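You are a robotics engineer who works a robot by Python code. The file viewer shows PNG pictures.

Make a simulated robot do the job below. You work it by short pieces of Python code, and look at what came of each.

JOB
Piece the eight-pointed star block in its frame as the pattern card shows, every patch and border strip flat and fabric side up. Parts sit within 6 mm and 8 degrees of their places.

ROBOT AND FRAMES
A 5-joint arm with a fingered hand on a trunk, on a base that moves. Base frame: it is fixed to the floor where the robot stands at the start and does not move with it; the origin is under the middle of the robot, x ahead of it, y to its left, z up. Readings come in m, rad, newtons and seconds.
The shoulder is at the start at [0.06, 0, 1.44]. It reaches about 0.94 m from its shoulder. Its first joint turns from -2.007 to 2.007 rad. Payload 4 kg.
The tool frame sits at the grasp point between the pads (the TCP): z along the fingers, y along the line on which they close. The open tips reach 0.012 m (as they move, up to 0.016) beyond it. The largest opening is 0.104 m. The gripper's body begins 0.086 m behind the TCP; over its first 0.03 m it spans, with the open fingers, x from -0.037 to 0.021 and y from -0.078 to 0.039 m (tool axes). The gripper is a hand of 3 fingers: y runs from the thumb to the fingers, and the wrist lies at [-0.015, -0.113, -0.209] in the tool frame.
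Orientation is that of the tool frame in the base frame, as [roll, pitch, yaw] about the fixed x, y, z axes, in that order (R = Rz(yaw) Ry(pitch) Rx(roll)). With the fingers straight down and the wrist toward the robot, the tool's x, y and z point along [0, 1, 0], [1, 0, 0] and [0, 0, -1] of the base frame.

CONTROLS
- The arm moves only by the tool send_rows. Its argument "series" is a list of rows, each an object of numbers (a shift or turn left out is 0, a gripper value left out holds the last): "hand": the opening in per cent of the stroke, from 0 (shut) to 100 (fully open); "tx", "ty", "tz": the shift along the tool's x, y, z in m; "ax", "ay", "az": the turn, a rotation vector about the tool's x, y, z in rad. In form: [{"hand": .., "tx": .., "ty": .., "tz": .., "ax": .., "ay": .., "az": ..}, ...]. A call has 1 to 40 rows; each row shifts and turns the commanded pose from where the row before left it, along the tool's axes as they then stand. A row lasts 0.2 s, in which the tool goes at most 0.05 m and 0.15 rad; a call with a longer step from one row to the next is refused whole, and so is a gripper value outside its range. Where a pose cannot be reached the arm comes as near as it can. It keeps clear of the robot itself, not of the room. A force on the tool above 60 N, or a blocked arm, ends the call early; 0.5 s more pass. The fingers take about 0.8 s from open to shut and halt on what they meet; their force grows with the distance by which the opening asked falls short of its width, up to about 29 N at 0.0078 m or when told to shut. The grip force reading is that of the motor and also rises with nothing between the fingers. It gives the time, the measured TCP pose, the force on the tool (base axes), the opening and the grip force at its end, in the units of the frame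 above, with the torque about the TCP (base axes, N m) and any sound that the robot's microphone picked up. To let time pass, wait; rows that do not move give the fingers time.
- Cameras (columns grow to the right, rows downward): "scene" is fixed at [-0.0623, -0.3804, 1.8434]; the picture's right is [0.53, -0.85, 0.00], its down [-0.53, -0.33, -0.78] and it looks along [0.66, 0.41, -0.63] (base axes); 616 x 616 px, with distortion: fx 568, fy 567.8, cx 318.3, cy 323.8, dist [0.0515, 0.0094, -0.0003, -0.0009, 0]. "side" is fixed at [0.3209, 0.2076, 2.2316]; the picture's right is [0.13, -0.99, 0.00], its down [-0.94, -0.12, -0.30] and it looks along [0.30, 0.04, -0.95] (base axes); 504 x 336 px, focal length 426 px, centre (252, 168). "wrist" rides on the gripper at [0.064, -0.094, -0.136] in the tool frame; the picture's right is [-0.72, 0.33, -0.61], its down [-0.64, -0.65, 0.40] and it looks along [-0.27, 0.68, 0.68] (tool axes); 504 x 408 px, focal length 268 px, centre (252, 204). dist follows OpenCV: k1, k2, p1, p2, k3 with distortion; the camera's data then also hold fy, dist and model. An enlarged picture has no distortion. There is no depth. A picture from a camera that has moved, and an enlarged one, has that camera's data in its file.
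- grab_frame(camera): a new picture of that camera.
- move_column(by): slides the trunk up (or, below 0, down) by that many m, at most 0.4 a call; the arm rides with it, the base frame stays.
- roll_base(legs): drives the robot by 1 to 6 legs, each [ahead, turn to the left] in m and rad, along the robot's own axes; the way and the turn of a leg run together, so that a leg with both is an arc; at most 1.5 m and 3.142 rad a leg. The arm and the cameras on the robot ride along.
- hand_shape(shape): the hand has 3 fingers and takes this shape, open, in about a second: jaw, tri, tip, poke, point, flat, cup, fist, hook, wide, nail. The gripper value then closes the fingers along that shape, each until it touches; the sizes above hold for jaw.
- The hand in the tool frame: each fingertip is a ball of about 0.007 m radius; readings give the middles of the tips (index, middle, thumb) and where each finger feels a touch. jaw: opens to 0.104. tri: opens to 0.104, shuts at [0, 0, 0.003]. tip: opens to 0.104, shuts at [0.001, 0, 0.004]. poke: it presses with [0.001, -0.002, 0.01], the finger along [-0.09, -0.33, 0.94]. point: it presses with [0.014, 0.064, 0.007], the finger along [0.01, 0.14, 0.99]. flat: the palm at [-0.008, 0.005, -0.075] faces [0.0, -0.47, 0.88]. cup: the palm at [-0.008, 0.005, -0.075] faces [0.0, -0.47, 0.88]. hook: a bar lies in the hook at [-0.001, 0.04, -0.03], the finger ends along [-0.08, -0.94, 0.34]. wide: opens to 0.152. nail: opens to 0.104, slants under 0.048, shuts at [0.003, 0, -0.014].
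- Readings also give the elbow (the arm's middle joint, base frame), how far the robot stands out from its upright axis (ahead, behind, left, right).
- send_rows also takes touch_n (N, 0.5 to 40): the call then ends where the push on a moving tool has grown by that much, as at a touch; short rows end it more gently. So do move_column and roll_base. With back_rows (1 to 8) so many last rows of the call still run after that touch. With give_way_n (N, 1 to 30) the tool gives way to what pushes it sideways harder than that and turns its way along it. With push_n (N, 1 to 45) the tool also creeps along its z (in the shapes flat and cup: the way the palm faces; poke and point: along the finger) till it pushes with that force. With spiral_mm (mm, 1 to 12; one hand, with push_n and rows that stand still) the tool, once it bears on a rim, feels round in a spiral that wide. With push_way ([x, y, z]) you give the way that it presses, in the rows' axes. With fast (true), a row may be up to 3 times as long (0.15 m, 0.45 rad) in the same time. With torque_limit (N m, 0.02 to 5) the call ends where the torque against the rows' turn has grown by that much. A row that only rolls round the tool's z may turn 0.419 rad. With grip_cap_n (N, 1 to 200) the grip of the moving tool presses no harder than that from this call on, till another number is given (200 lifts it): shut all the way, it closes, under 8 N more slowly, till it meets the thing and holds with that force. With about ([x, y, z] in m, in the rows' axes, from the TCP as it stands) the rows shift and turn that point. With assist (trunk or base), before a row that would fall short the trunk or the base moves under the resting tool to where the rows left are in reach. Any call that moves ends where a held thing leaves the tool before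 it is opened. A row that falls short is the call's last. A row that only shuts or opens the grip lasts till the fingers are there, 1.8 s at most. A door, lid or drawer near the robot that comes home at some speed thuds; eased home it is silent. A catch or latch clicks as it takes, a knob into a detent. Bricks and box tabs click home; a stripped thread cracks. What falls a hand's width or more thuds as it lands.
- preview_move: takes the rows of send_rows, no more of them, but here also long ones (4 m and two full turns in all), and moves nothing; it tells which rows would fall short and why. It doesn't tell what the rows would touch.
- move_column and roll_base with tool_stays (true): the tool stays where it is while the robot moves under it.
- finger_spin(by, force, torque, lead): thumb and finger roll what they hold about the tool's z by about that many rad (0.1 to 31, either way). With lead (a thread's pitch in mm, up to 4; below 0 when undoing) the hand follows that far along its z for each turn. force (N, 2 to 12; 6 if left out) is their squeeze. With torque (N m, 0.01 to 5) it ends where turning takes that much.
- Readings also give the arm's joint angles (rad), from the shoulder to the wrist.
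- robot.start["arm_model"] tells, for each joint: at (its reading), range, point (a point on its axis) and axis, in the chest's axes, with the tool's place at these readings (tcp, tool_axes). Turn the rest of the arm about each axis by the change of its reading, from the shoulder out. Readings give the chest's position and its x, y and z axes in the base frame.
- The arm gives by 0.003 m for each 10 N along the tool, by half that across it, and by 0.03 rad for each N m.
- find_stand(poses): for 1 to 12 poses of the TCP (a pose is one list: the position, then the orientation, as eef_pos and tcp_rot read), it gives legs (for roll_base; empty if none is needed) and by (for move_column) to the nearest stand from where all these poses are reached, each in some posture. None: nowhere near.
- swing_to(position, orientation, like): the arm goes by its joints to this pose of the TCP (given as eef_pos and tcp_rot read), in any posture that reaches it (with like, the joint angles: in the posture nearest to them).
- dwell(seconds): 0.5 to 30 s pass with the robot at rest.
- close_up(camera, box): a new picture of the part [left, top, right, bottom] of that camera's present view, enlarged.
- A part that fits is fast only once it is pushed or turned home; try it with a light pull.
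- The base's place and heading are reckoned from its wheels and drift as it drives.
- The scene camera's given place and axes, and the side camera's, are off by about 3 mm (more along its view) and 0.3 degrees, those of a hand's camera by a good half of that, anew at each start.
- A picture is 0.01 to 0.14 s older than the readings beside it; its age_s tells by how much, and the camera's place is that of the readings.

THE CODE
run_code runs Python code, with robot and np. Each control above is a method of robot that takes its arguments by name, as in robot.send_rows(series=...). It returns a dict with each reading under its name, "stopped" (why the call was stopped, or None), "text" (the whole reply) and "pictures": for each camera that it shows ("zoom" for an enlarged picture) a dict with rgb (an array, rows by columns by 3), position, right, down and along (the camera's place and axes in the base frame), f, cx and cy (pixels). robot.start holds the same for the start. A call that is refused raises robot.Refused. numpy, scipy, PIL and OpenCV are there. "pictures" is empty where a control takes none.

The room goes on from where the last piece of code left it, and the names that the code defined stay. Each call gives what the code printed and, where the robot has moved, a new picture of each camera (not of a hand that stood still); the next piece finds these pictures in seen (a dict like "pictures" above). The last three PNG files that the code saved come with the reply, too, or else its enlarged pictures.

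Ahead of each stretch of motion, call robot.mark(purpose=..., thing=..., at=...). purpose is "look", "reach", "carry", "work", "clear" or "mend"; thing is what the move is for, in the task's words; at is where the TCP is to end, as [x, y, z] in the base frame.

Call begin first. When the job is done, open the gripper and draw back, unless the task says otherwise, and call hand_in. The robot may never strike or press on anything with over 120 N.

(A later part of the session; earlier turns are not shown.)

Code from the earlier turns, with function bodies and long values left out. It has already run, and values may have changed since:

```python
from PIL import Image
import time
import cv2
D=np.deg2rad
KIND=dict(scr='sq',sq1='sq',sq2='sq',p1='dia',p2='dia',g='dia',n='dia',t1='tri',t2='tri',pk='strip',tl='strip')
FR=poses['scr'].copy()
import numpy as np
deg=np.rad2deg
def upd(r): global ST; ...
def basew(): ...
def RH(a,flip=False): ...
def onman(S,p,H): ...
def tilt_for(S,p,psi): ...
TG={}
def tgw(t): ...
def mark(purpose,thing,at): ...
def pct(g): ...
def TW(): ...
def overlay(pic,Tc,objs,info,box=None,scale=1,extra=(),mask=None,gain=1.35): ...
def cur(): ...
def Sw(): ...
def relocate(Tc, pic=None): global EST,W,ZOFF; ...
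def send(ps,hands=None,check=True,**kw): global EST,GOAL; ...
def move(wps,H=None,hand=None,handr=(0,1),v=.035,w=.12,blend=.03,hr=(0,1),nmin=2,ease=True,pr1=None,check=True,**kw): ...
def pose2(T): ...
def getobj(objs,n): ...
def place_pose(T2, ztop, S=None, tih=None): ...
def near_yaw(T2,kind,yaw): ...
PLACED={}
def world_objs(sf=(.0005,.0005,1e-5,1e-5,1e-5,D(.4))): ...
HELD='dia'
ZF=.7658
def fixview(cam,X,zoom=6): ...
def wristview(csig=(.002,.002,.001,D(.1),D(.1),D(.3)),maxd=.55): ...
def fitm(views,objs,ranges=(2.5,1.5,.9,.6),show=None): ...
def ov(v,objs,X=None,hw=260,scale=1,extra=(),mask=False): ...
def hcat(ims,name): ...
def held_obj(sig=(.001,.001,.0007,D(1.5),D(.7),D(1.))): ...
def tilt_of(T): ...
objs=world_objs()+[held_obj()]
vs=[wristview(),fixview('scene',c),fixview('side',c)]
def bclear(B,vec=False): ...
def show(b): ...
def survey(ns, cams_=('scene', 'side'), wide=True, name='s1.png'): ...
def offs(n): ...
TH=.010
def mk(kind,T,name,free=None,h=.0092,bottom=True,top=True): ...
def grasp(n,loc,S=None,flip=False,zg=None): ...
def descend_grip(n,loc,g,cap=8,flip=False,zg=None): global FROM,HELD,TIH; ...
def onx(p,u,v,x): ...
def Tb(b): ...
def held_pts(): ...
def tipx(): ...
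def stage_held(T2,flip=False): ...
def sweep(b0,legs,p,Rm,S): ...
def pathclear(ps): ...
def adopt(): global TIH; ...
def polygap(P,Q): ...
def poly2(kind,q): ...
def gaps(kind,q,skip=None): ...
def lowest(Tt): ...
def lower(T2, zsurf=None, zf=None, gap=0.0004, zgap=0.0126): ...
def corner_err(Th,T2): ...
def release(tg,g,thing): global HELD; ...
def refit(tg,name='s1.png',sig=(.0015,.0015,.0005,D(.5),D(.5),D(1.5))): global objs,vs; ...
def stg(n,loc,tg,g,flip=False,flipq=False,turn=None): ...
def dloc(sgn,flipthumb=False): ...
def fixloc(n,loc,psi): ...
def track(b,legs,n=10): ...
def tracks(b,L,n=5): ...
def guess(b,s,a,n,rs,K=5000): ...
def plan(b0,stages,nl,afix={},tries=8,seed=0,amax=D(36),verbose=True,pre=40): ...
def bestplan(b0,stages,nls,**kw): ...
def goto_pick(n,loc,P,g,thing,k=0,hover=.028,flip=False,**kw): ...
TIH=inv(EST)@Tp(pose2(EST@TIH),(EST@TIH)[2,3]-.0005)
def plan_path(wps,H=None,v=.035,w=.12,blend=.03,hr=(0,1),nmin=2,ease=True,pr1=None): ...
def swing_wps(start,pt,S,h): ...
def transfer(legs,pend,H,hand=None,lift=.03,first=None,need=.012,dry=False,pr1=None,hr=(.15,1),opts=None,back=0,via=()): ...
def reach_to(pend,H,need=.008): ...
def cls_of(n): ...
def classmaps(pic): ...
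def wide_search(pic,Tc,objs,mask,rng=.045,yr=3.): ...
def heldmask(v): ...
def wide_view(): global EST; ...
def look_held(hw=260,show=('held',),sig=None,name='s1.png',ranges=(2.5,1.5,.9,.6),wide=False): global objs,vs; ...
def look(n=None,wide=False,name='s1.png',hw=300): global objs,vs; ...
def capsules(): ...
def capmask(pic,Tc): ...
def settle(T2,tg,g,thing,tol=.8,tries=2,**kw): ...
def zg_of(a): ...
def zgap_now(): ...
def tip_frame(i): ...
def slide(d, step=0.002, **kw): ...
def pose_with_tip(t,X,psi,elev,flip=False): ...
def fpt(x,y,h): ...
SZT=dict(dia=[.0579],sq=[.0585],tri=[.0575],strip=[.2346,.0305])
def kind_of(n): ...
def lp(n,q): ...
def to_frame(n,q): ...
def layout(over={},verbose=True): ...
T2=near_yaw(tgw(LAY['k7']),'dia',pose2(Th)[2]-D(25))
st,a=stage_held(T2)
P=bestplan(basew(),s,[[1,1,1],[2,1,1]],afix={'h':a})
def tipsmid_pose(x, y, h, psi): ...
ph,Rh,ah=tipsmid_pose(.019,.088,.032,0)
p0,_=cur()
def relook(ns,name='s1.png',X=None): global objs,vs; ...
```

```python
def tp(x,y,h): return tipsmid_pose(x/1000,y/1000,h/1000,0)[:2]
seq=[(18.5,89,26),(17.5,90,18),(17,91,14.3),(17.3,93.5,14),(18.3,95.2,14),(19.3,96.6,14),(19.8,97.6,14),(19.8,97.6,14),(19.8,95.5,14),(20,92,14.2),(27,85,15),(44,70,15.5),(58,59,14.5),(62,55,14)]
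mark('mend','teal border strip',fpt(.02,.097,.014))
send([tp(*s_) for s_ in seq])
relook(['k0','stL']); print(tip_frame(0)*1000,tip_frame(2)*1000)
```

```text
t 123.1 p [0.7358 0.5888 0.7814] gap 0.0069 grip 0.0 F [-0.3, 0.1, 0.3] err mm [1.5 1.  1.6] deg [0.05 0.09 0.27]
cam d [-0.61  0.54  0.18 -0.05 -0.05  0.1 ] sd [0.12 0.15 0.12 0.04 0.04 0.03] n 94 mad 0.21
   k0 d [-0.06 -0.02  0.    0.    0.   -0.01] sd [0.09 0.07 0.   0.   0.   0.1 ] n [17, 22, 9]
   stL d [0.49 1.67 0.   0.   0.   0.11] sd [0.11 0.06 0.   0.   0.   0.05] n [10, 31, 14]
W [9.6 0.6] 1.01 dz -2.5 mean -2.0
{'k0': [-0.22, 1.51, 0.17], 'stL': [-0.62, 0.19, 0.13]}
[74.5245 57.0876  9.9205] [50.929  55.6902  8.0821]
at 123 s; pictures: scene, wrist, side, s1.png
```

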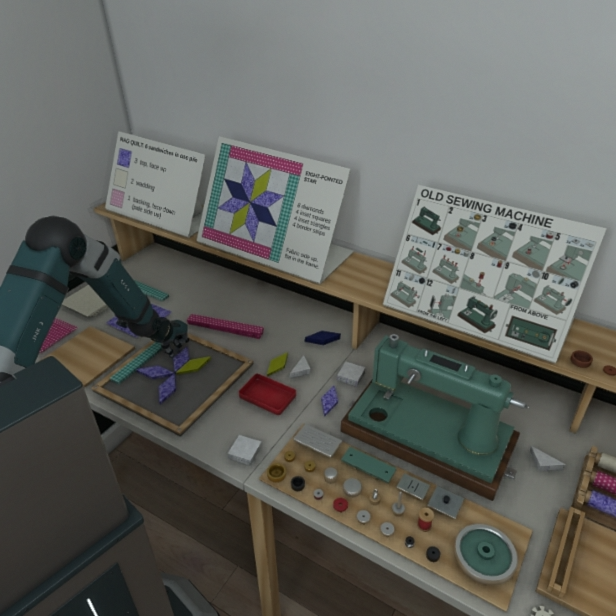

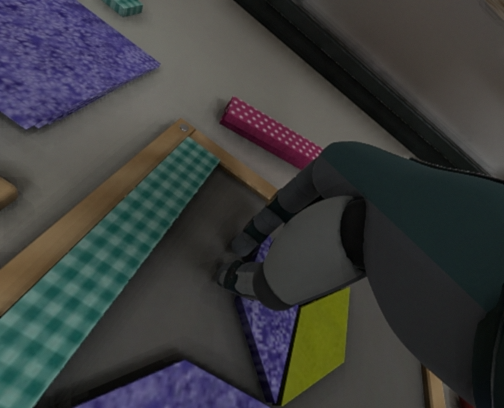

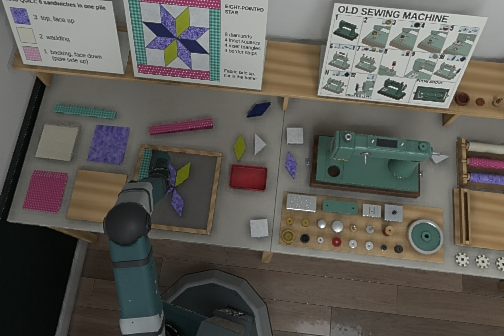

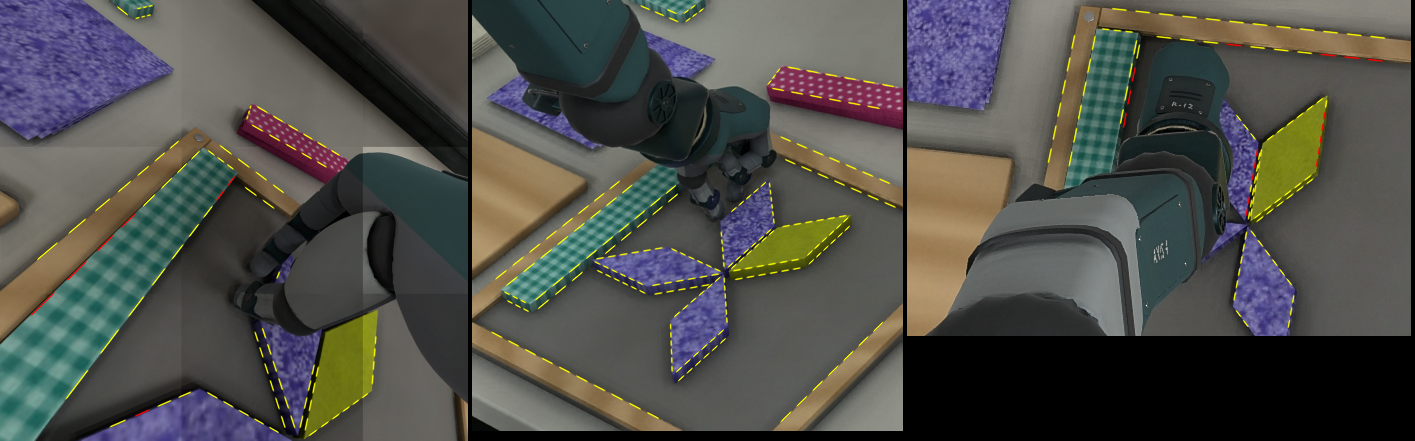

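```python
mark('mend','purple diamond',fpt(.062,.049,.014))
slide([0,-.0068],step=.0018)
relook(['k0','k7']); print(tip_frame(0)*1000,tip_frame(2)*1000,gaps(*PLACED['k0'],skip='k0'))
```

```text
t 124.4 p [0.7338 0.5808 0.7812] gap 0.0069 grip 0.1 F [-0.2, 0.4, -0.2] err mm [-0.4 -0.9  0.8] deg [-0.07 -0.12  0.1 ]
cam d [ 0.3  -0.62 -0.24 -0.18  0.02  0.08] sd [0.12 0.19 0.11 0.05 0.04 0.03] n 90 mad 0.21
   k0 d [ 0.02 -3.69  0.    0.    0.    0.29] sd [0.11 0.09 0.   0.   0.   0.12] n [15, 19, 7]
   k7 d [ 0.2  -0.87  0.    0.    0.   -0.03] sd [0.1  0.06 0.   0.   0.   0.09] n [12, 36, 22]
W [10.5  0.6] 1.03 dz -2.2 mean -2.2
{'k0': [-0.27, -2.18, 0.46], 'k7': [0.51, -0.84, 0.62]}
[74.7774 49.0771  9.8997] [51.169  47.9046  8.0702] {'k4': 3.45, 'k2': 3.03, 'k7': -0.01}
at 124 s; pictures: scene, wrist, side, s1.png
```

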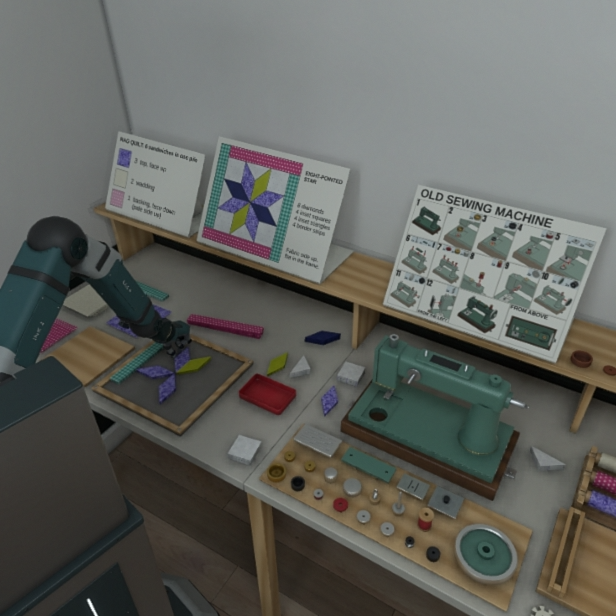

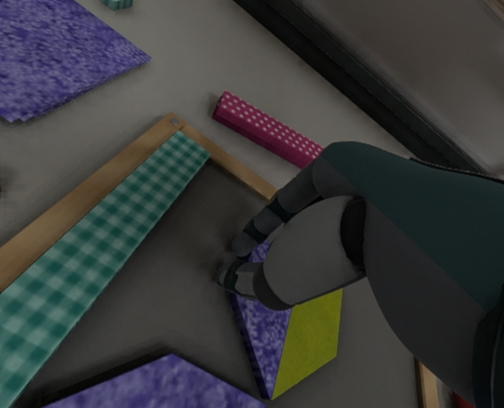

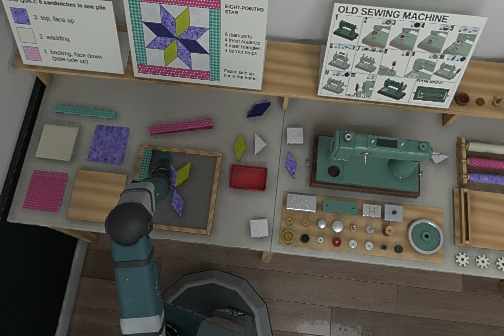

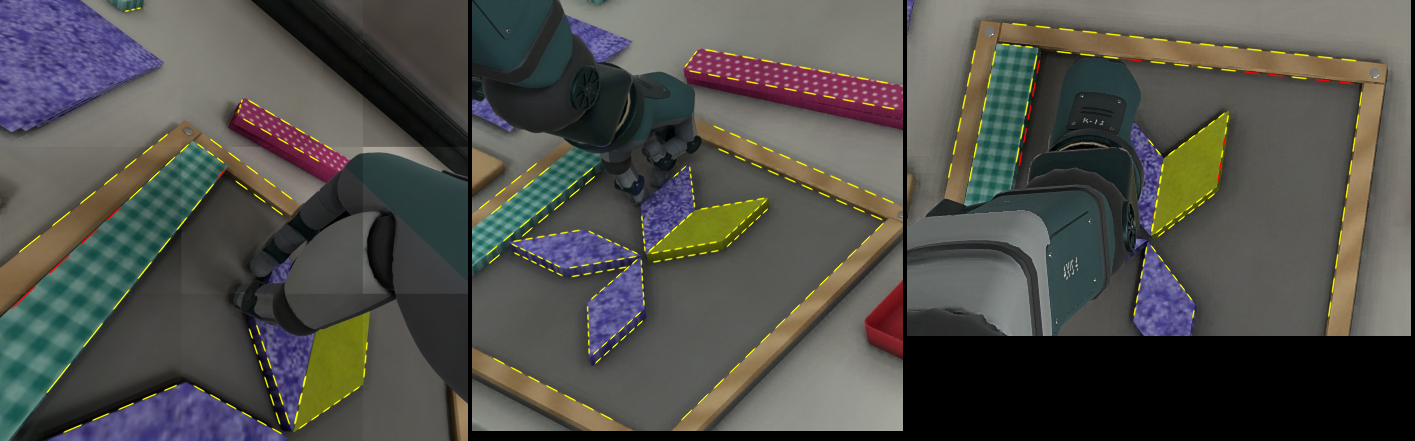

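```python
LAY=layout(); print({n:np.round((q-TG[n])*[1000,1000,57.3],1).tolist() for n,q in LAY.items()})
survey(['g'],name=None)
b0=basew(); t0=time.time()
print('p2 k6 then g k3'); s=stg('p2',dloc(-1),'k6',3,turn=D(94))+stg('g',dloc(1),'k3',4,turn=D(-25)); P=bestplan(b0,s,[[1,1,1,1],[1,1,0,1]],amax=D(33))
Image.new('RGB',(8,8)).save('s1.png')
```

```text
tightest [(('stN', 'rim'), 0.67), (('stN', 'rim'), 0.71), (('stR', 'rim'), 0.79), (('stF', 'rim'), 0.81), (('stF', 'rim'), 0.86), (('k3', 'k4'), 0.99), (('stR', 'rim'), 1.01)]
{'k1': [0.2, 0.2, -0.2], 'k3': [-2.0, 0.4, -0.3], 'k5': [-0.3, -0.7, -0.3], 'k6': [0.6, -1.6, 0.3], 'sqFL': [0.6, -0.7, 0.0], 'sqNL': [-0.8, 0.3, -0.0], 'sqNR': [-0.7, -0.0, -0.1], 'sqFR': [0.8, -0.8, 0.2], 'triF': [0.8, -0.8, 0.2], 'triL': [-0.9, -0.4, 0.1], 'triN': [-1.2, -0.0, -0.2], 'triR': [-0.3, -0.7, -0.0], 'stF': [0.9, 0.1, 0.0], 'stN': [-1.0, -0.2, -0.0], 'stR': [0.3, -0.8, -0.1]}
   g d [0.49 0.48 0.   0.   0.   0.08] sd [0.12 0.05 0.   0.   0.   0.1 ] n [36, 24]
g [0.8566 0.3257] 2.19
p2 k6 then g k3
[1, 1, 1, 1] cost 2.68 a {3: 1, 4: -31} [(0.28, -24)] -> (0.28 0.64 h55) al-49 r0.63 | [(-0.83, 58)] -> (0.20 -0.15 h113) al46 r0.66 | [(-0.03, -4)] -> (0.21 -0.18 h108) al35 r0.66 | [(0.6, -1)] -> (0.02 0.38 h107) al11 r0.48
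[1, 1, 0, 1] no plan
at 124 s; pictures: s1.png
```

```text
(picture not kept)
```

```python
LOC=dloc(-1); p0,_=cur()
goto_pick('p2',LOC,P,.049,'purple diamond',first=[p0+[0,.005,0],p0+[0,.007,.012],p0+[0,.007,.04]],hr=(.3,1),hover=.035)
look('p2',wide=True); print(deg(grasp('p2',LOC)[2]))
```

```text
transfer (0, 0) (0.04, 7, 'bed') (0.027, 5, 'bed') rows 14 legs [(0.277, -23.6)]
t 127.6 p [0.8645 0.1335 0.8049] gap 0.0484 grip 0.2 F [0.2, -0.1, -0.1] err mm [-0.7 -1.4 -1.1] deg [ 0.23  0.18 -0.4 ]
t 129.6 p [0.8144 0.1292 0.8033] gap 0.0484 grip 0.1 F [0.2, 0.7, 0.1]
base [0.2752 0.627 ] 55.7
wide [-3.8  0. ] -0.2 score 15 of 86 pts
cam d [ 4.25  1.83 -0.76 -0.01  0.06 -0.02] sd [0.59 0.51 0.48 0.1  0.1  0.21] n 46 mad 0.12
cam d [ 0.33  0.2  -0.06 -0.05  0.05 -0.06] sd [0.49 0.43 0.36 0.08 0.08 0.17] n 46 mad 0.09
   p2 d [-0.01  0.1   0.    0.    0.    0.03] sd [0.34 0.34 0.   0.   0.   0.21] n [21]
W [10.6  5.3] 0.77 dz -2.0 mean -2.2
base [0.2781 0.6306] 55.5 clear [0.172 0.189 0.186 0.088]
0.9661237822544253
at 130 s; pictures: scene, wrist, side, s1.png
```

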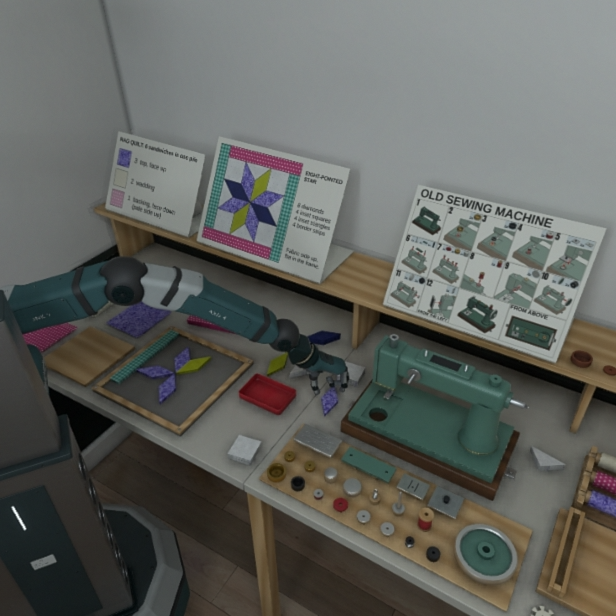

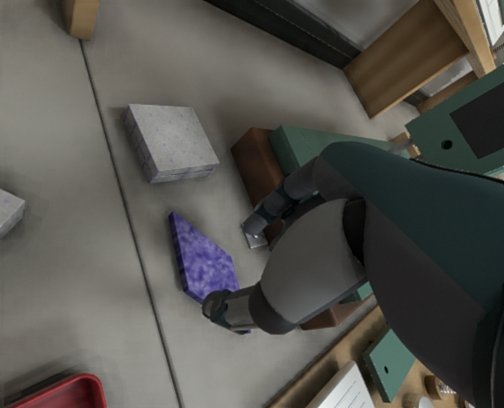

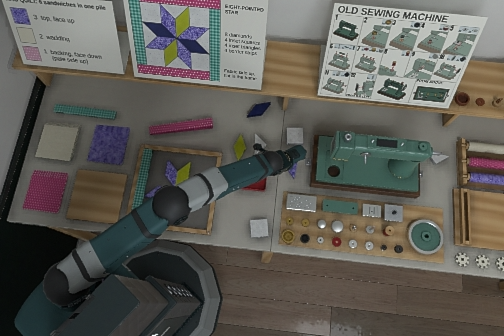

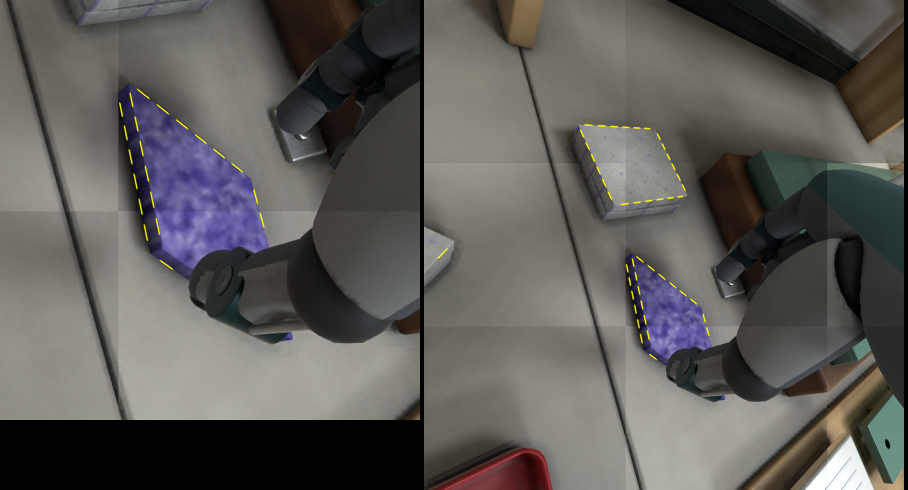

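```python
def zg_hi(a): return .0036*np.cos(a)+.0002
def take(n,loc,g,cap=6,flip=False,zg=None):
    a=grasp(n,loc,flip=flip)[2]; r=descend_grip(n,loc,g,cap=cap,flip=flip,zg=zg_hi(a) if zg is None else zg)
    t=r.get('touch'); assert t and t[0] is not None and t[2] is not None, 'no two-sided touch'
    return look_held(sig=(.002,.002,.0005,D(.7),D(.7),D(2)),hw=500 if KIND[n]=='strip' else 260)
def carry(P,st,a,thing,hover=.024,flip=False,**kw):
    mark('carry',thing,st[0]); transfer(P['legs'][0],st[0]+[0,0,hover],RH(a,flip),**dict(dict(lift=.04),**kw))
    Th=look_held(wide=True,sig=(.002,.002,.001,D(2),D(1),D(2)),hw=500 if HELD=='strip' else 260); print('target',T2*[1000,1000,180/np.pi],'tilt needed',place_pose(T2,ZF+TH)[2],'in hand',TIH[:3,3],'base',basew(),bclear(basew(),True).ravel()[:4]); return Th
Th=take('p2',LOC,.0484)
T2=near_yaw(tgw(LAY['k6']+[-.0002,-.0002,0]),'dia',pose2(Th)[2]+D(94)); st,a=stage_held(T2)
s=[st]+stg('g',dloc(1),'k3',4,turn=D(-25)); P=bestplan(basew(),s,[[1,1,1],[1,0,1],[2,0,1]],afix={'h':a},amax=D(36))
Th=carry(P,st,a,'purple diamond')
```

```text
a 1.0 [[(3.7, 'p2'), (56.9, 'sq2'), (122.4, 't1')], [(4.3, 'p2'), (91.7, 'sq2'), (102.2, 't1')]] (0.023, 5, 'bed')
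t 131.1 p [0.8164 0.1318 0.7735] gap 0.0484 grip 0.0 F [0.3, 0.4, -0.8] err mm [1.2 0.  1.9] deg [-0.07  0.23  0.05]
t 132.0 p [0.8166 0.1317 0.7732] gap 0.0375 grip 5.6 F [-1.2, 0.9, 0.1] err mm [ 1.2 -0.1  1.3] deg [-0.06  0.19  0.04] | touch: [[0.0002, 0.0209, 0.005], -, [-0.0002, -0.0208, 0.005]]
tips [0.0006, 0.0261, 0.0041] [-0.0002, -0.0259, 0.003]
cam d [-0.37  0.05 -0.27 -0.04  0.13  0.01] sd [0.29 0.27 0.33 0.08 0.07 0.09] n 42 mad 0.13
   held d [-0.02  0.63  0.15  0.21  0.09  0.14] sd [0.22 0.12 0.23 0.23 0.31 0.17] n [17, 16, 8]
held [815.1  132.58  17.74] bottom over floor -8.1 tilt [ 0.02 -0.16]
W [9.5 5.1] 0.75 dz -2.3 mean -2.2
[1, 1, 1] no plan
[1, 0, 1] no plan
[2, 0, 1] cost 2.12 a {'h': 1, 4: -33} [(-0.51, 40), (-0.31, 3)] -> (0.19 -0.16 h98) al47 r0.66 | [] -> (0.19 -0.16 h98) al33 r0.65 | [(0.59, 0)] -> (0.10 0.42 h99) al9 r0.38
transfer (0.15, 0.025) (0.033, 3, 'shelf') (0.049, 3, 'shelf') rows 17 legs [(-0.514, 40.2), (-0.306, 3.0)]
t 135.8 p [0.9352 0.7359 0.8316] gap 0.0351 grip 5.4 F [0.8, -0.7, 0.9] err mm [-0.4 -1.5  1.8] deg [ 0.11 -0.09 -0.21] | touch: [[0.0004, 0.0213, 0.0052], -, [-0.0002, -0.0203, 0.006]]
t 140.6 p [0.5961 0.3894 0.8323] gap 0.0355 grip 6.0 F [-0.4, -0.5, 0.6] | touch: [[0.0003, 0.0227, 0.0062], -, [0.0004, -0.0199, 0.0047]]
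base [ 0.1885 -0.1414] 99.3
reach (0.208, 18, 'parts2')
t 142.3 p [0.6958 0.4782 0.8059] gap 0.0347 grip 4.7 F [0.6, -0.1, -0.1] err mm [-0.5 -1.4  1.1] deg [ 0.14 -0.15  0.03] | touch: [[-0.0001, 0.021, 0.0072], -, [-0.0004, -0.0202, 0.006]]
wide [ -0.8 -18. ] -0.2 score 220 of 939 pts
cam d [ 0.32  0.88 -0.54 -0.11 -0.13 -0.03] sd [0.25 0.21 0.15 0.03 0.04 0.05] n 209 mad 0.24
W [ 9.1 -9.4] 0.6 dz -2.1 mean -2.2
cam d [ 0.29  0.22  0.14 -0.04  0.03 -0.01] sd [0.13 0.11 0.12 0.02 0.03 0.03] n 227 mad 0.25
   g d [ 0.78 -0.25  0.    0.    0.    0.  ] sd [0.26 0.12 0.   0.   0.   0.13] n [23, 0, 0]
   tl d [-0.15 -0.77  0.    0.    0.   -0.15] sd [0.43 0.32 0.   0.   0.   0.28] n [10, 0, 0]
   held d [-1.45  1.68  0.78 -0.13 -0.29 -0.52] sd [0.5  0.4  0.5  0.92 0.93 0.62] n [6, 0, 5]
held [693.04 462.04 112.25] bottom over floor 26.1 tilt [-0.36 -0.04]
W [ 9.3 -9.2] 0.59 dz -2.1 mean -2.2
target [695.4351 479.8894 113.8432] tilt needed [-0.4737 -0.503 ] in hand [ 0.0025 -0.0019  0.0032] base [ 0.1879 -0.156   1.7303] [0.1294 0.9508 0.9704 0.1093]
at 142 s; pictures: scene, wrist, side, s1.png
```

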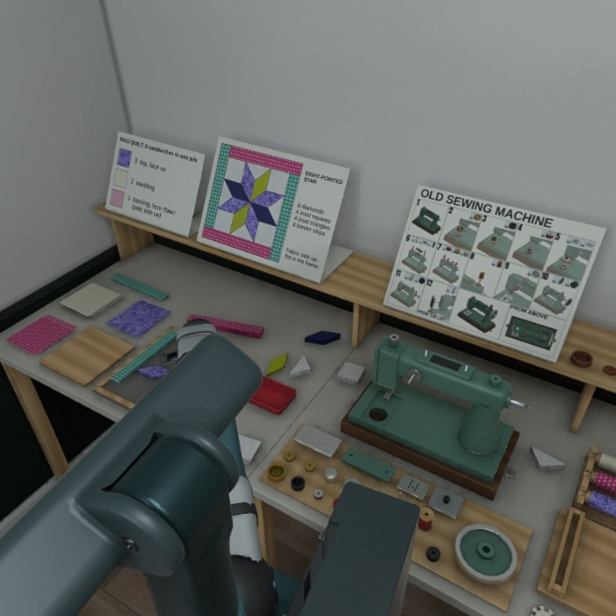

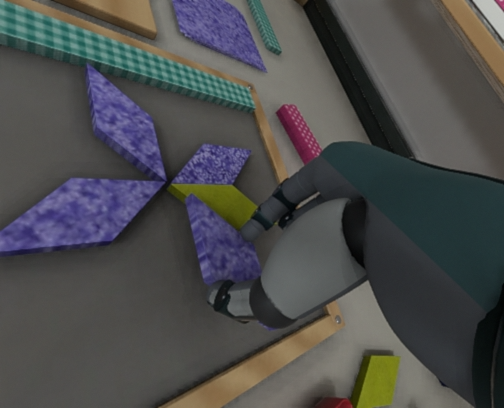

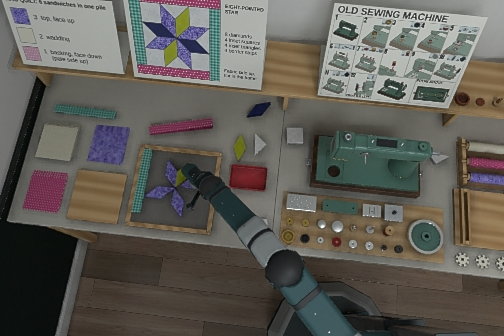

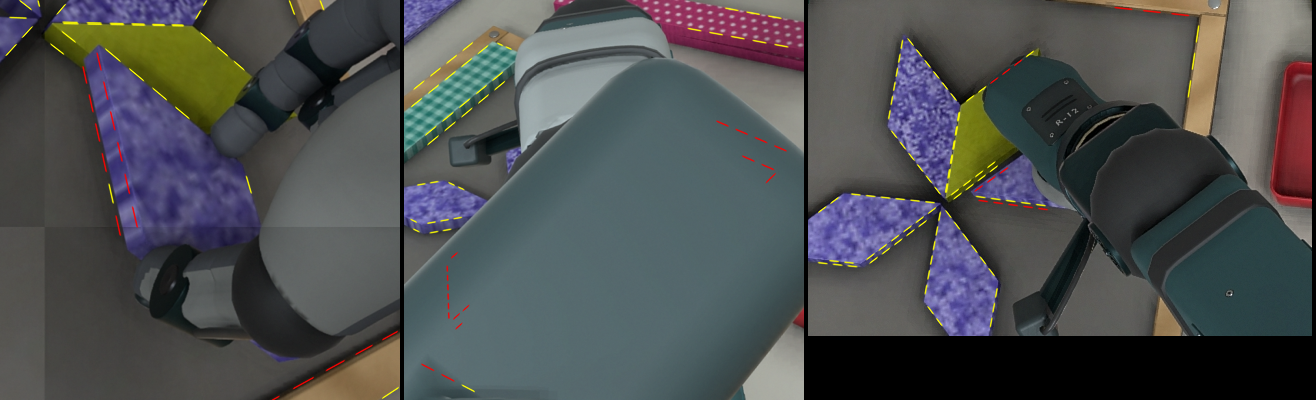

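```python
def refit_held(cands,sig=(.001,.001,.001,D(2),D(1.5),D(1.5))):
    global objs,TIH
    best=None; C0=[v['Tc'].copy() for v in vs]
    for T in cands:
        TIH=T.copy(); ob=world_objs()+[held_obj(sig)]
        for v,c in zip(vs,C0): v['Tc']=c.copy()
        fitm(vs,ob,show=['held']); n=ob[-1]['cnt']
        if best is None or n>best[0]: best=(n,ob,[dict(v) for v in vs])
    objs=best[1]; vs[:]=best[2]; adopt(); Th=objs[-1]['T']; c=Th[:3,3]
    print('held',np.round(pose2(Th)*[1000,1000,180/np.pi],2),'bottom over floor %.1f'%((Th[2,3]-TH-ZF)*1000),'tilt',tilt_of(Th),TIH[:3,3])
    hcat([ov(vs[0],objs,c,260,scale=1),ov(vs[2],objs)],'s1.png'); return Th
cv2.fillPoly(vs[1]['mask'],[np.array([[0,0],[616,0],[616,616],[0,616]],np.int32)],1)
cands=[]
for z in(.005,.0065):
    T=TIH.copy(); T[:3,3]=[.0003,0.0003,z]; cands.append(T)
Th=refit_held(cands)
```

```text
cam d [ 0.07 -0.01  0.04 -0.    0.01  0.01] sd [0.13 0.11 0.12 0.02 0.03 0.03] n 230 mad 0.25
   g d [ 0.81 -0.24  0.    0.    0.    0.02] sd [0.26 0.12 0.   0.   0.   0.14] n [23, 0, 0]
   tl d [-0.18 -0.84  0.    0.    0.   -0.19] sd [0.43 0.33 0.   0.   0.   0.28] n [10, 0, 0]
   held d [ 0.24  1.   -0.79 -0.57  1.08 -0.45] sd [0.32 0.25 0.47 0.58 0.84 0.56] n [16, 0, 10]
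cam d [ 0.06 -0.01  0.04 -0.    0.01  0.01] sd [0.13 0.11 0.12 0.02 0.03 0.03] n 230 mad 0.25
   g d [ 0.8  -0.25  0.    0.    0.    0.02] sd [0.26 0.12 0.   0.   0.   0.14] n [23, 0, 0]
   tl d [-0.18 -0.83  0.    0.    0.   -0.18] sd [0.43 0.33 0.   0.   0.   0.28] n [10, 0, 0]
   held d [ 0.4   0.78  0.32 -0.09  0.38  0.05] sd [0.33 0.25 0.48 0.62 0.87 0.59] n [16, 0, 9]
W [ 9.4 -9.3] 0.6 dz -2.0 mean -2.2
held [695.61 462.92 111.81] bottom over floor 23.5 tilt [0.   1.13] [0.0013 0.0005 0.0058]
at 142 s; pictures: s1.png
```

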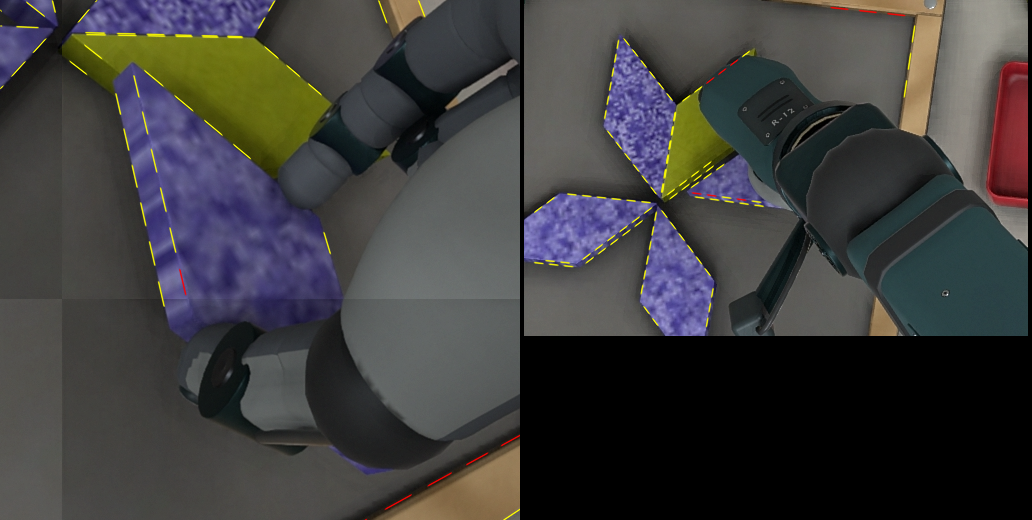

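```python
lower(T2,zsurf=ZF+TH,zgap=.0132); Th=look_held(sig=(.001,.001,.001,D(2),D(1.5),D(1.5))); e=corner_err(Th,T2); gp=gaps(HELD,pose2(Th)); print(e,gp,TIH[:3,3])
if e<1.6 and min(gp.values())>.3: release('k6',.046,'purple diamond')
```

```text
tilt [-1.05 -1.1 ] tile ends 7.4 mm up
t 144.7 p [0.6966 0.479  0.7892] gap 0.0347 grip 4.1 F [0.4, 0.1, -1.3] err mm [0.6 0.4 0.2] deg [ 0.26 -0.04 -0.29] | touch: [[-0.0001, 0.0207, 0.0069], -, [-0.0014, -0.0192, 0.005]]
cam d [ 0.44  0.13 -1.09  0.06 -0.05 -0.2 ] sd [0.11 0.11 0.11 0.02 0.03 0.03] n 210 mad 0.22
   g d [ 0.8  -0.07  0.    0.    0.   -0.28] sd [0.3  0.13 0.   0.   0.   0.19] n [11, 0, 0]
   tl d [-0.07 -0.82  0.    0.    0.   -0.02] sd [0.42 0.33 0.   0.   0.   0.29] n [14, 0, 0]
   held d [ 0.04 -0.32  0.21 -0.73  1.09  1.12] sd [0.3  0.23 0.44 0.54 0.72 0.53] n [17, 0, 10]
held [696.46 479.65 114.73] bottom over floor 6.7 tilt [-0.98  2.23]
W [11.2 -9.4] 0.68 dz -2.6 mean -2.2
1.788532515448872 {'k4': 4.74, 'k0': 2.22, 'k2': 1.98, 'k7': 1.5} [0.001  0.0006 0.0056]
at 145 s; pictures: scene, wrist, side, s1.png
```

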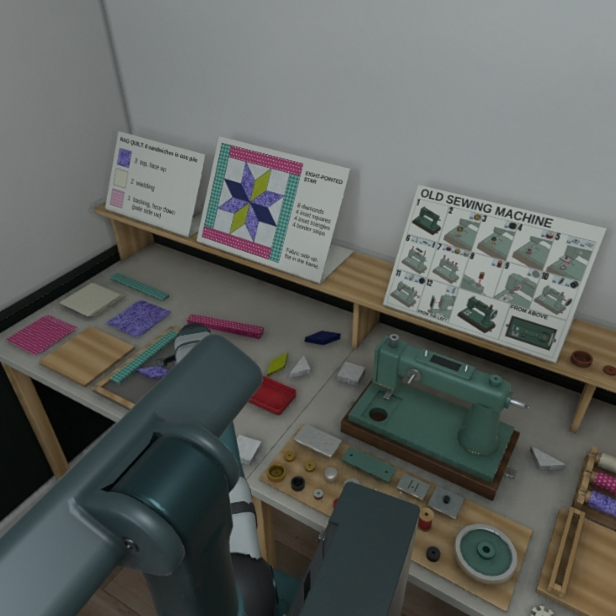

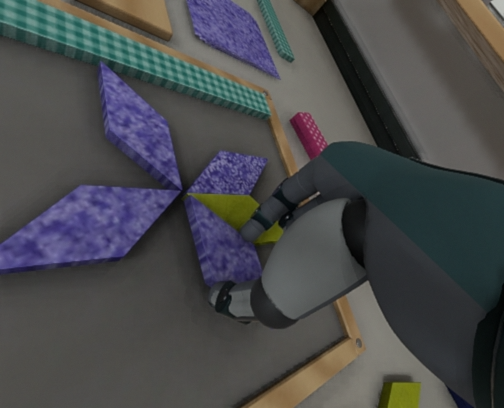

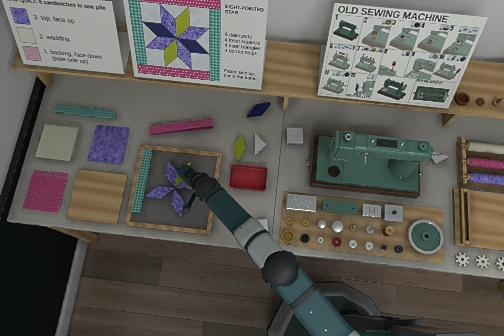

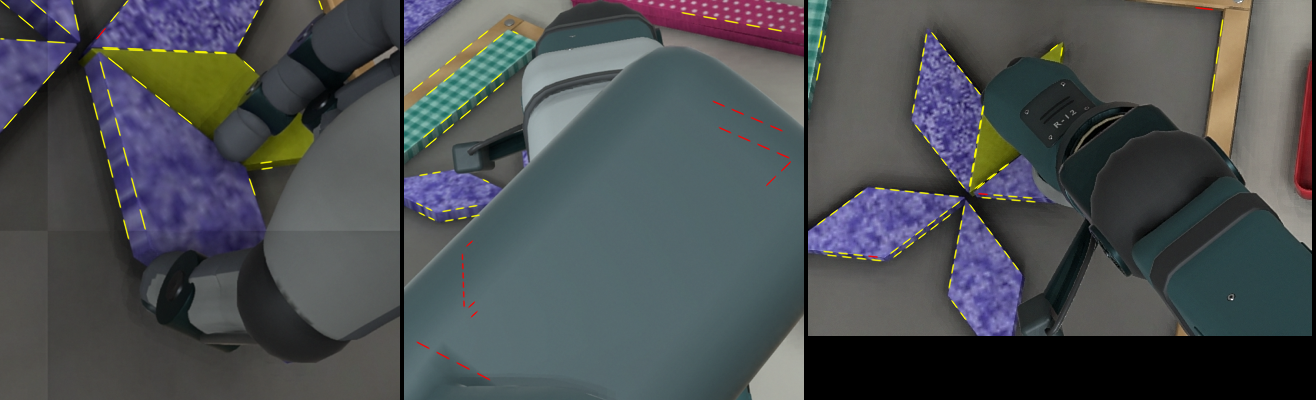

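```python
release('k6',.046,'purple diamond')
LAY=layout(); print({n:np.round((q-TG[n])*[1000,1000,57.3],1).tolist() for n,q in LAY.items()})
```

```text
t 145.9 p [0.6977 0.48   0.7893] gap 0.0452 grip 0.1 F [-0.3, -0.7, -0.3] err mm [1.  1.5 1.2] deg [0.16 0.02 0.04]
tips [0.0002, 0.0305, 0.0041] [-0.0005, -0.0308, 0.0033]
cam d [ 0.03  0.02  0.08  0.01 -0.01 -0.01] sd [0.11 0.11 0.11 0.02 0.03 0.03] n 220 mad 0.24
   k6 d [ 0.17 -0.44 -0.11 -0.38 -0.22 -0.13] sd [0.2  0.19 0.29 0.43 0.29 0.31] n [20, 0, 11]
   g d [ 0.75 -0.02  0.    0.    0.   -0.27] sd [0.29 0.13 0.   0.   0.   0.19] n [11, 0, 0]
   pk d [ 0.12 -0.71  0.    0.    0.    0.22] sd [0.15 0.19 0.   0.   0.   0.17] n [5, 5, 0]
   tl d [-0.03 -0.78  0.    0.    0.    0.01] sd [0.42 0.33 0.   0.   0.   0.29] n [14, 0, 0]
W [11.2 -9.3] 0.67 dz -2.7 mean -2.3
k6 off [ 1.62 -2.52  1.03] z -0.1 tilt [-0.22  0.38] {'k0': 2.62, 'k2': 2.25, 'k7': 1.72}
tightest [(('stF', 'rim'), 0.53), (('stN', 'rim'), 0.69), (('stN', 'rim'), 0.72), (('stR', 'rim'), 0.72), (('sqFR', 'k6'), 0.8), (('stF', 'rim'), 0.8), (('stF', 'sqFR'), 0.85)]
{'k1': [0.2, 0.2, -0.2], 'k3': [-2.0, 0.4, -0.3], 'k5': [-0.1, -0.7, -0.2], 'sqFL': [0.6, -0.7, 0.0], 'sqNL': [-0.8, 0.2, -0.0], 'sqNR': [-0.6, -0.0, -0.1], 'sqFR': [1.6, -0.8, 0.5], 'triF': [0.9, -0.8, 0.3], 'triL': [-0.9, -0.4, 0.1], 'triN': [-1.2, -0.0, -0.2], 'triR': [-0.1, -0.7, 0.1], 'stF': [1.1, 0.1, 0.1], 'stN': [-1.0, -0.3, -0.0], 'stR': [0.5, -0.9, -0.1]}
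at 146 s; pictures: scene, wrist, side, s1.png
```

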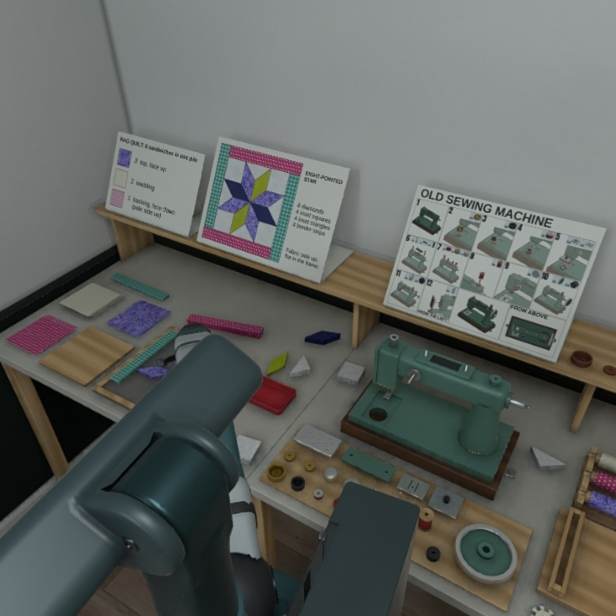

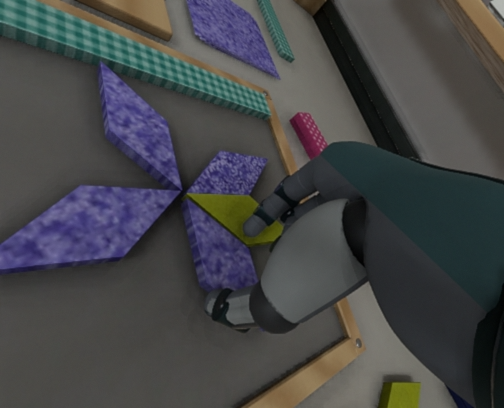

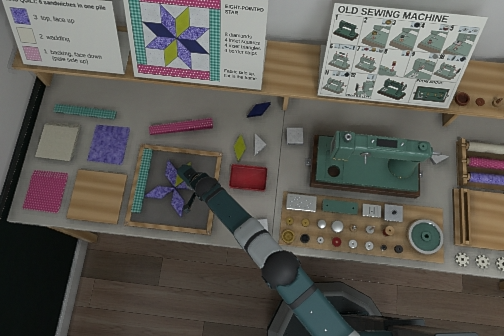

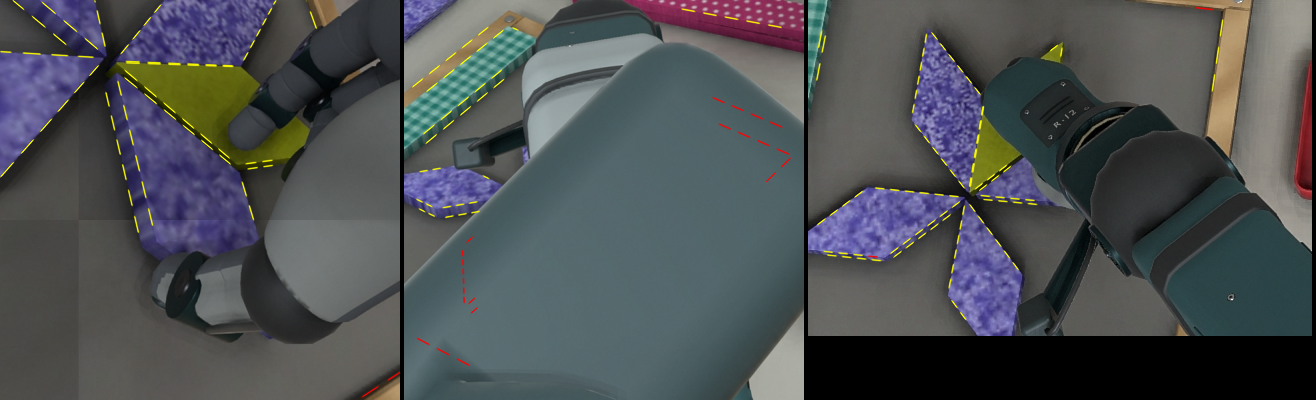

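```python
LOC=dloc(1)
goto_pick('g',LOC,dict(B=[(basew(),)],legs=[[]]),.049,'green diamond',hover=.03)
look('g'); survey(['k6','k7'],wide=False,name=None,cams_=('side',)); a=grasp('g',LOC)[2]; print(deg(a))
```

```text
transfer (0, 0) (0.146, 3, 'shelf') (9, 0, '') rows 9 legs []
t 148.2 p [0.8574 0.3281 0.805 ] gap 0.0472 grip 0.1 F [0.7, -0.6, -0.7] err mm [ 2.5  1.4 -1. ] deg [-0.21  0.22  0.24]
cam d [-0.75 -0.31  0.66 -0.12 -0.01  0.01] sd [0.22 0.21 0.25 0.03 0.05 0.05] n 108 mad 0.21
   g d [-0.47  0.29  0.    0.    0.   -0.15] sd [0.17 0.16 0.   0.   0.   0.09] n [28]
W [ 9.5 -9.6] 0.65 dz -1.6 mean -2.2
base [ 0.1882 -0.1562] 99.2 clear [0.129 0.951 0.971 0.109]
   k6 d [ 0.08 -0.39  0.    0.    0.   -0.06] sd [0.09 0.17 0.   0.   0.   0.16] n [36]
k6 off [ 1.69 -2.91  0.97]
   k7 d [ 0.47 -0.32  0.    0.    0.   -0.25] sd [0.2  0.1  0.   0.   0.   0.16] n [19]
k7 off [ 0.98 -1.17  0.37]
-33.38419717484452
at 148 s; pictures: scene, wrist, side, s1.png
```

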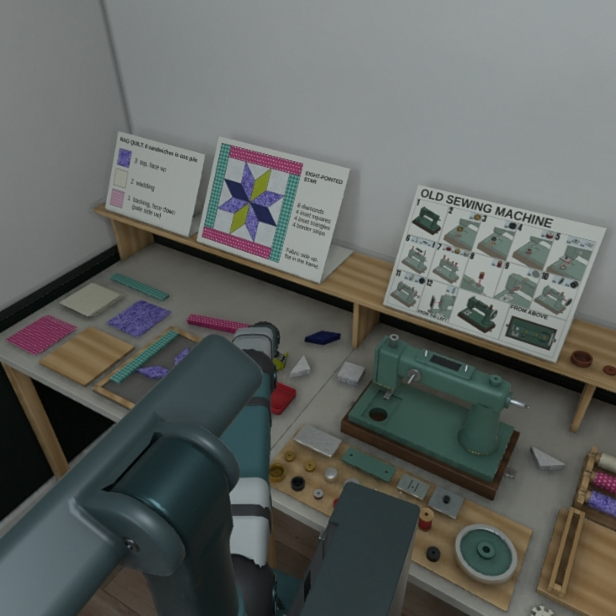

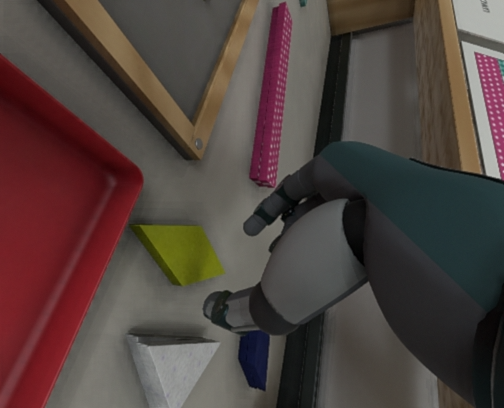

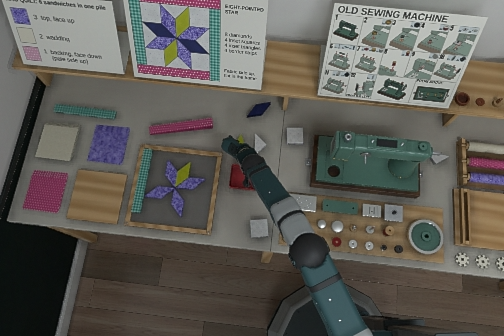

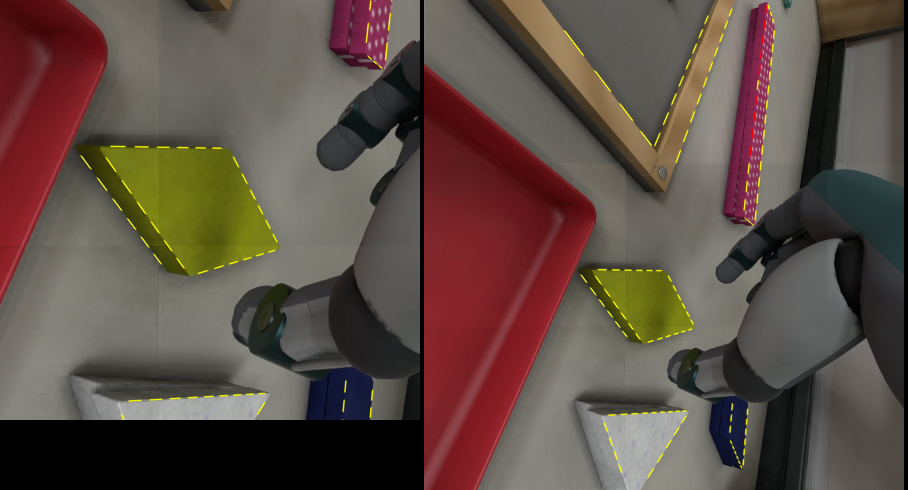

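```python
def zg_hi(a): return .0036*np.cos(a)-.0003
Th=take('g',LOC,.047)
LAY=layout(verbose=False)
T2=near_yaw(tgw(LAY['k3']+[-.0003,.0001,0]),'dia',pose2(Th)[2]-D(25)); st,a=stage_held(T2)
def tloc(sg):
    # pinch across one leg and the hypotenuse, through the centroid; index on the leg
    return ((0.,0.),sg*D(22.5))
def tri_mid(sg):
    h=SZT['tri'][0]/np.sqrt(2); u=np.array([np.cos(D(22.5)),sg*np.sin(D(22.5))]); t0=-h/3/u[0]; t1=(2*h/3)/(u[0]+abs(u[1])); return tuple(u*(t0+t1)/2),t1-t0
print(tri_mid(1))
TL=lambda sg,rev=False:(tri_mid(sg)[0],sg*D(22.5)+(np.pi if rev else 0))
s=[st]+stg('t1',TL(1),'triN',5,turn=D(86)); P=bestplan(basew(),s,[[1,1,1],[1,1,2]],afix={'h':a})
Th=carry(P,st,a,'green diamond')
```

```text
a -33.4 [[(3.0, 'g'), (43.4, 'frame'), (43.4, 'frame')], [(3.6, 'g'), (20.5, 't1'), (82.7, 'frame')]] (0.134, 4, 'parts2')
t 149.5 p [0.8563 0.3285 0.7698] gap 0.0472 grip 0.0 F [1.0, 0.4, 0.3] err mm [ 1.9  1.6 -0.7] deg [ 0.18  0.28 -0.02]
t 150.6 p [0.8562 0.3284 0.7702] gap 0.0362 grip 6.4 F [-0.4, 0.3, 1.0] err mm [ 1.5  1.2 -0.2] deg [ 0.16  0.24 -0.02] | touch: [[-0.0004, 0.0192, 0.0035], -, [0.0, -0.0224, 0.0046]]
tips [0.0004, 0.0234, 0.0037] [0.0003, -0.0282, 0.0022]
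cam d [ 0.53  0.09  0.63  0.02  0.09 -0.12] sd [0.18 0.18 0.14 0.02 0.03 0.05] n 92 mad 0.23
   held d [-1.21  0.48 -0.64 -0.33 -0.63  0.45] sd [0.19 0.22 0.19 0.31 0.41 0.12] n [17, 10, 9]
held [855.75 324.82   2.37] bottom over floor -8.2 tilt [-0.44 -0.49]
W [  9.3 -10.3] 0.65 dz -1.2 mean -2.1
((np.float64(0.0028068933469622527), np.float64(0.0011626532924465748)), np.float64(0.03541538207959932))
[1, 1, 1] cost 2.17 a {'h': -33, 5: 29} [(0.59, -9)] -> (0.14 0.43 h89) al9 r0.33 | [(0.12, -15)] -> (0.16 0.55 h74) al-29 r0.63 | [(-0.76, 37)] -> (0.20 -0.19 h112) al56 r0.62
[1, 1, 2] cost 2.21 a {'h': -33, 5: 29} [(0.59, -9)] -> (0.14 0.43 h89) al9 r0.33 | [(0.12, -15)] -> (0.16 0.55 h74) al-29 r0.63 | [(-0.25, 20), (-0.5, 6)] -> (0.20 -0.18 h100) al56 r0.61
transfer (0.1, 0.05) (0.028, 19, 'parts') (0.033, 19, 'parts') rows 13 legs [(0.592, -9.2)]
PREVIEW would fall short: row 12, 13 (row 12: joint 3 at its end (1 is at the shoulder); short by 0.028 m and 0.017 rad; the last pose is in reach with the trunk moved by 0.1 m; with assist the robot looks for a place from which the rows are in reach)
fingertips at the last pose, as now bent (base frame): [[0.553, 0.033, 0.852], [0.518, 0.023, 0.904], [0.522, -0.009, 0.853]]
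Traceback (most recent call last):
  File "code80", line 14, in <module>
    Th=carry(P,st,a,'green diamond')
  File "code75", line 8, in carry
    mark('carry',thing,st[0]); transfer(P['legs'][0],st[0]+[0,0,hover],RH(a,flip),**dict(dict(lift=.04),**kw))
                               ~~~~~~~~^^^^^^^^^^^^^^^^^^^^^^^^^^^^^^^^^^^^^^^^^^^^^^^^^^^^^^^^^^^^^^^^^^^^^^^
Exception: falls short
at 151 s; pictures: scene, wrist, side, s1.png
```

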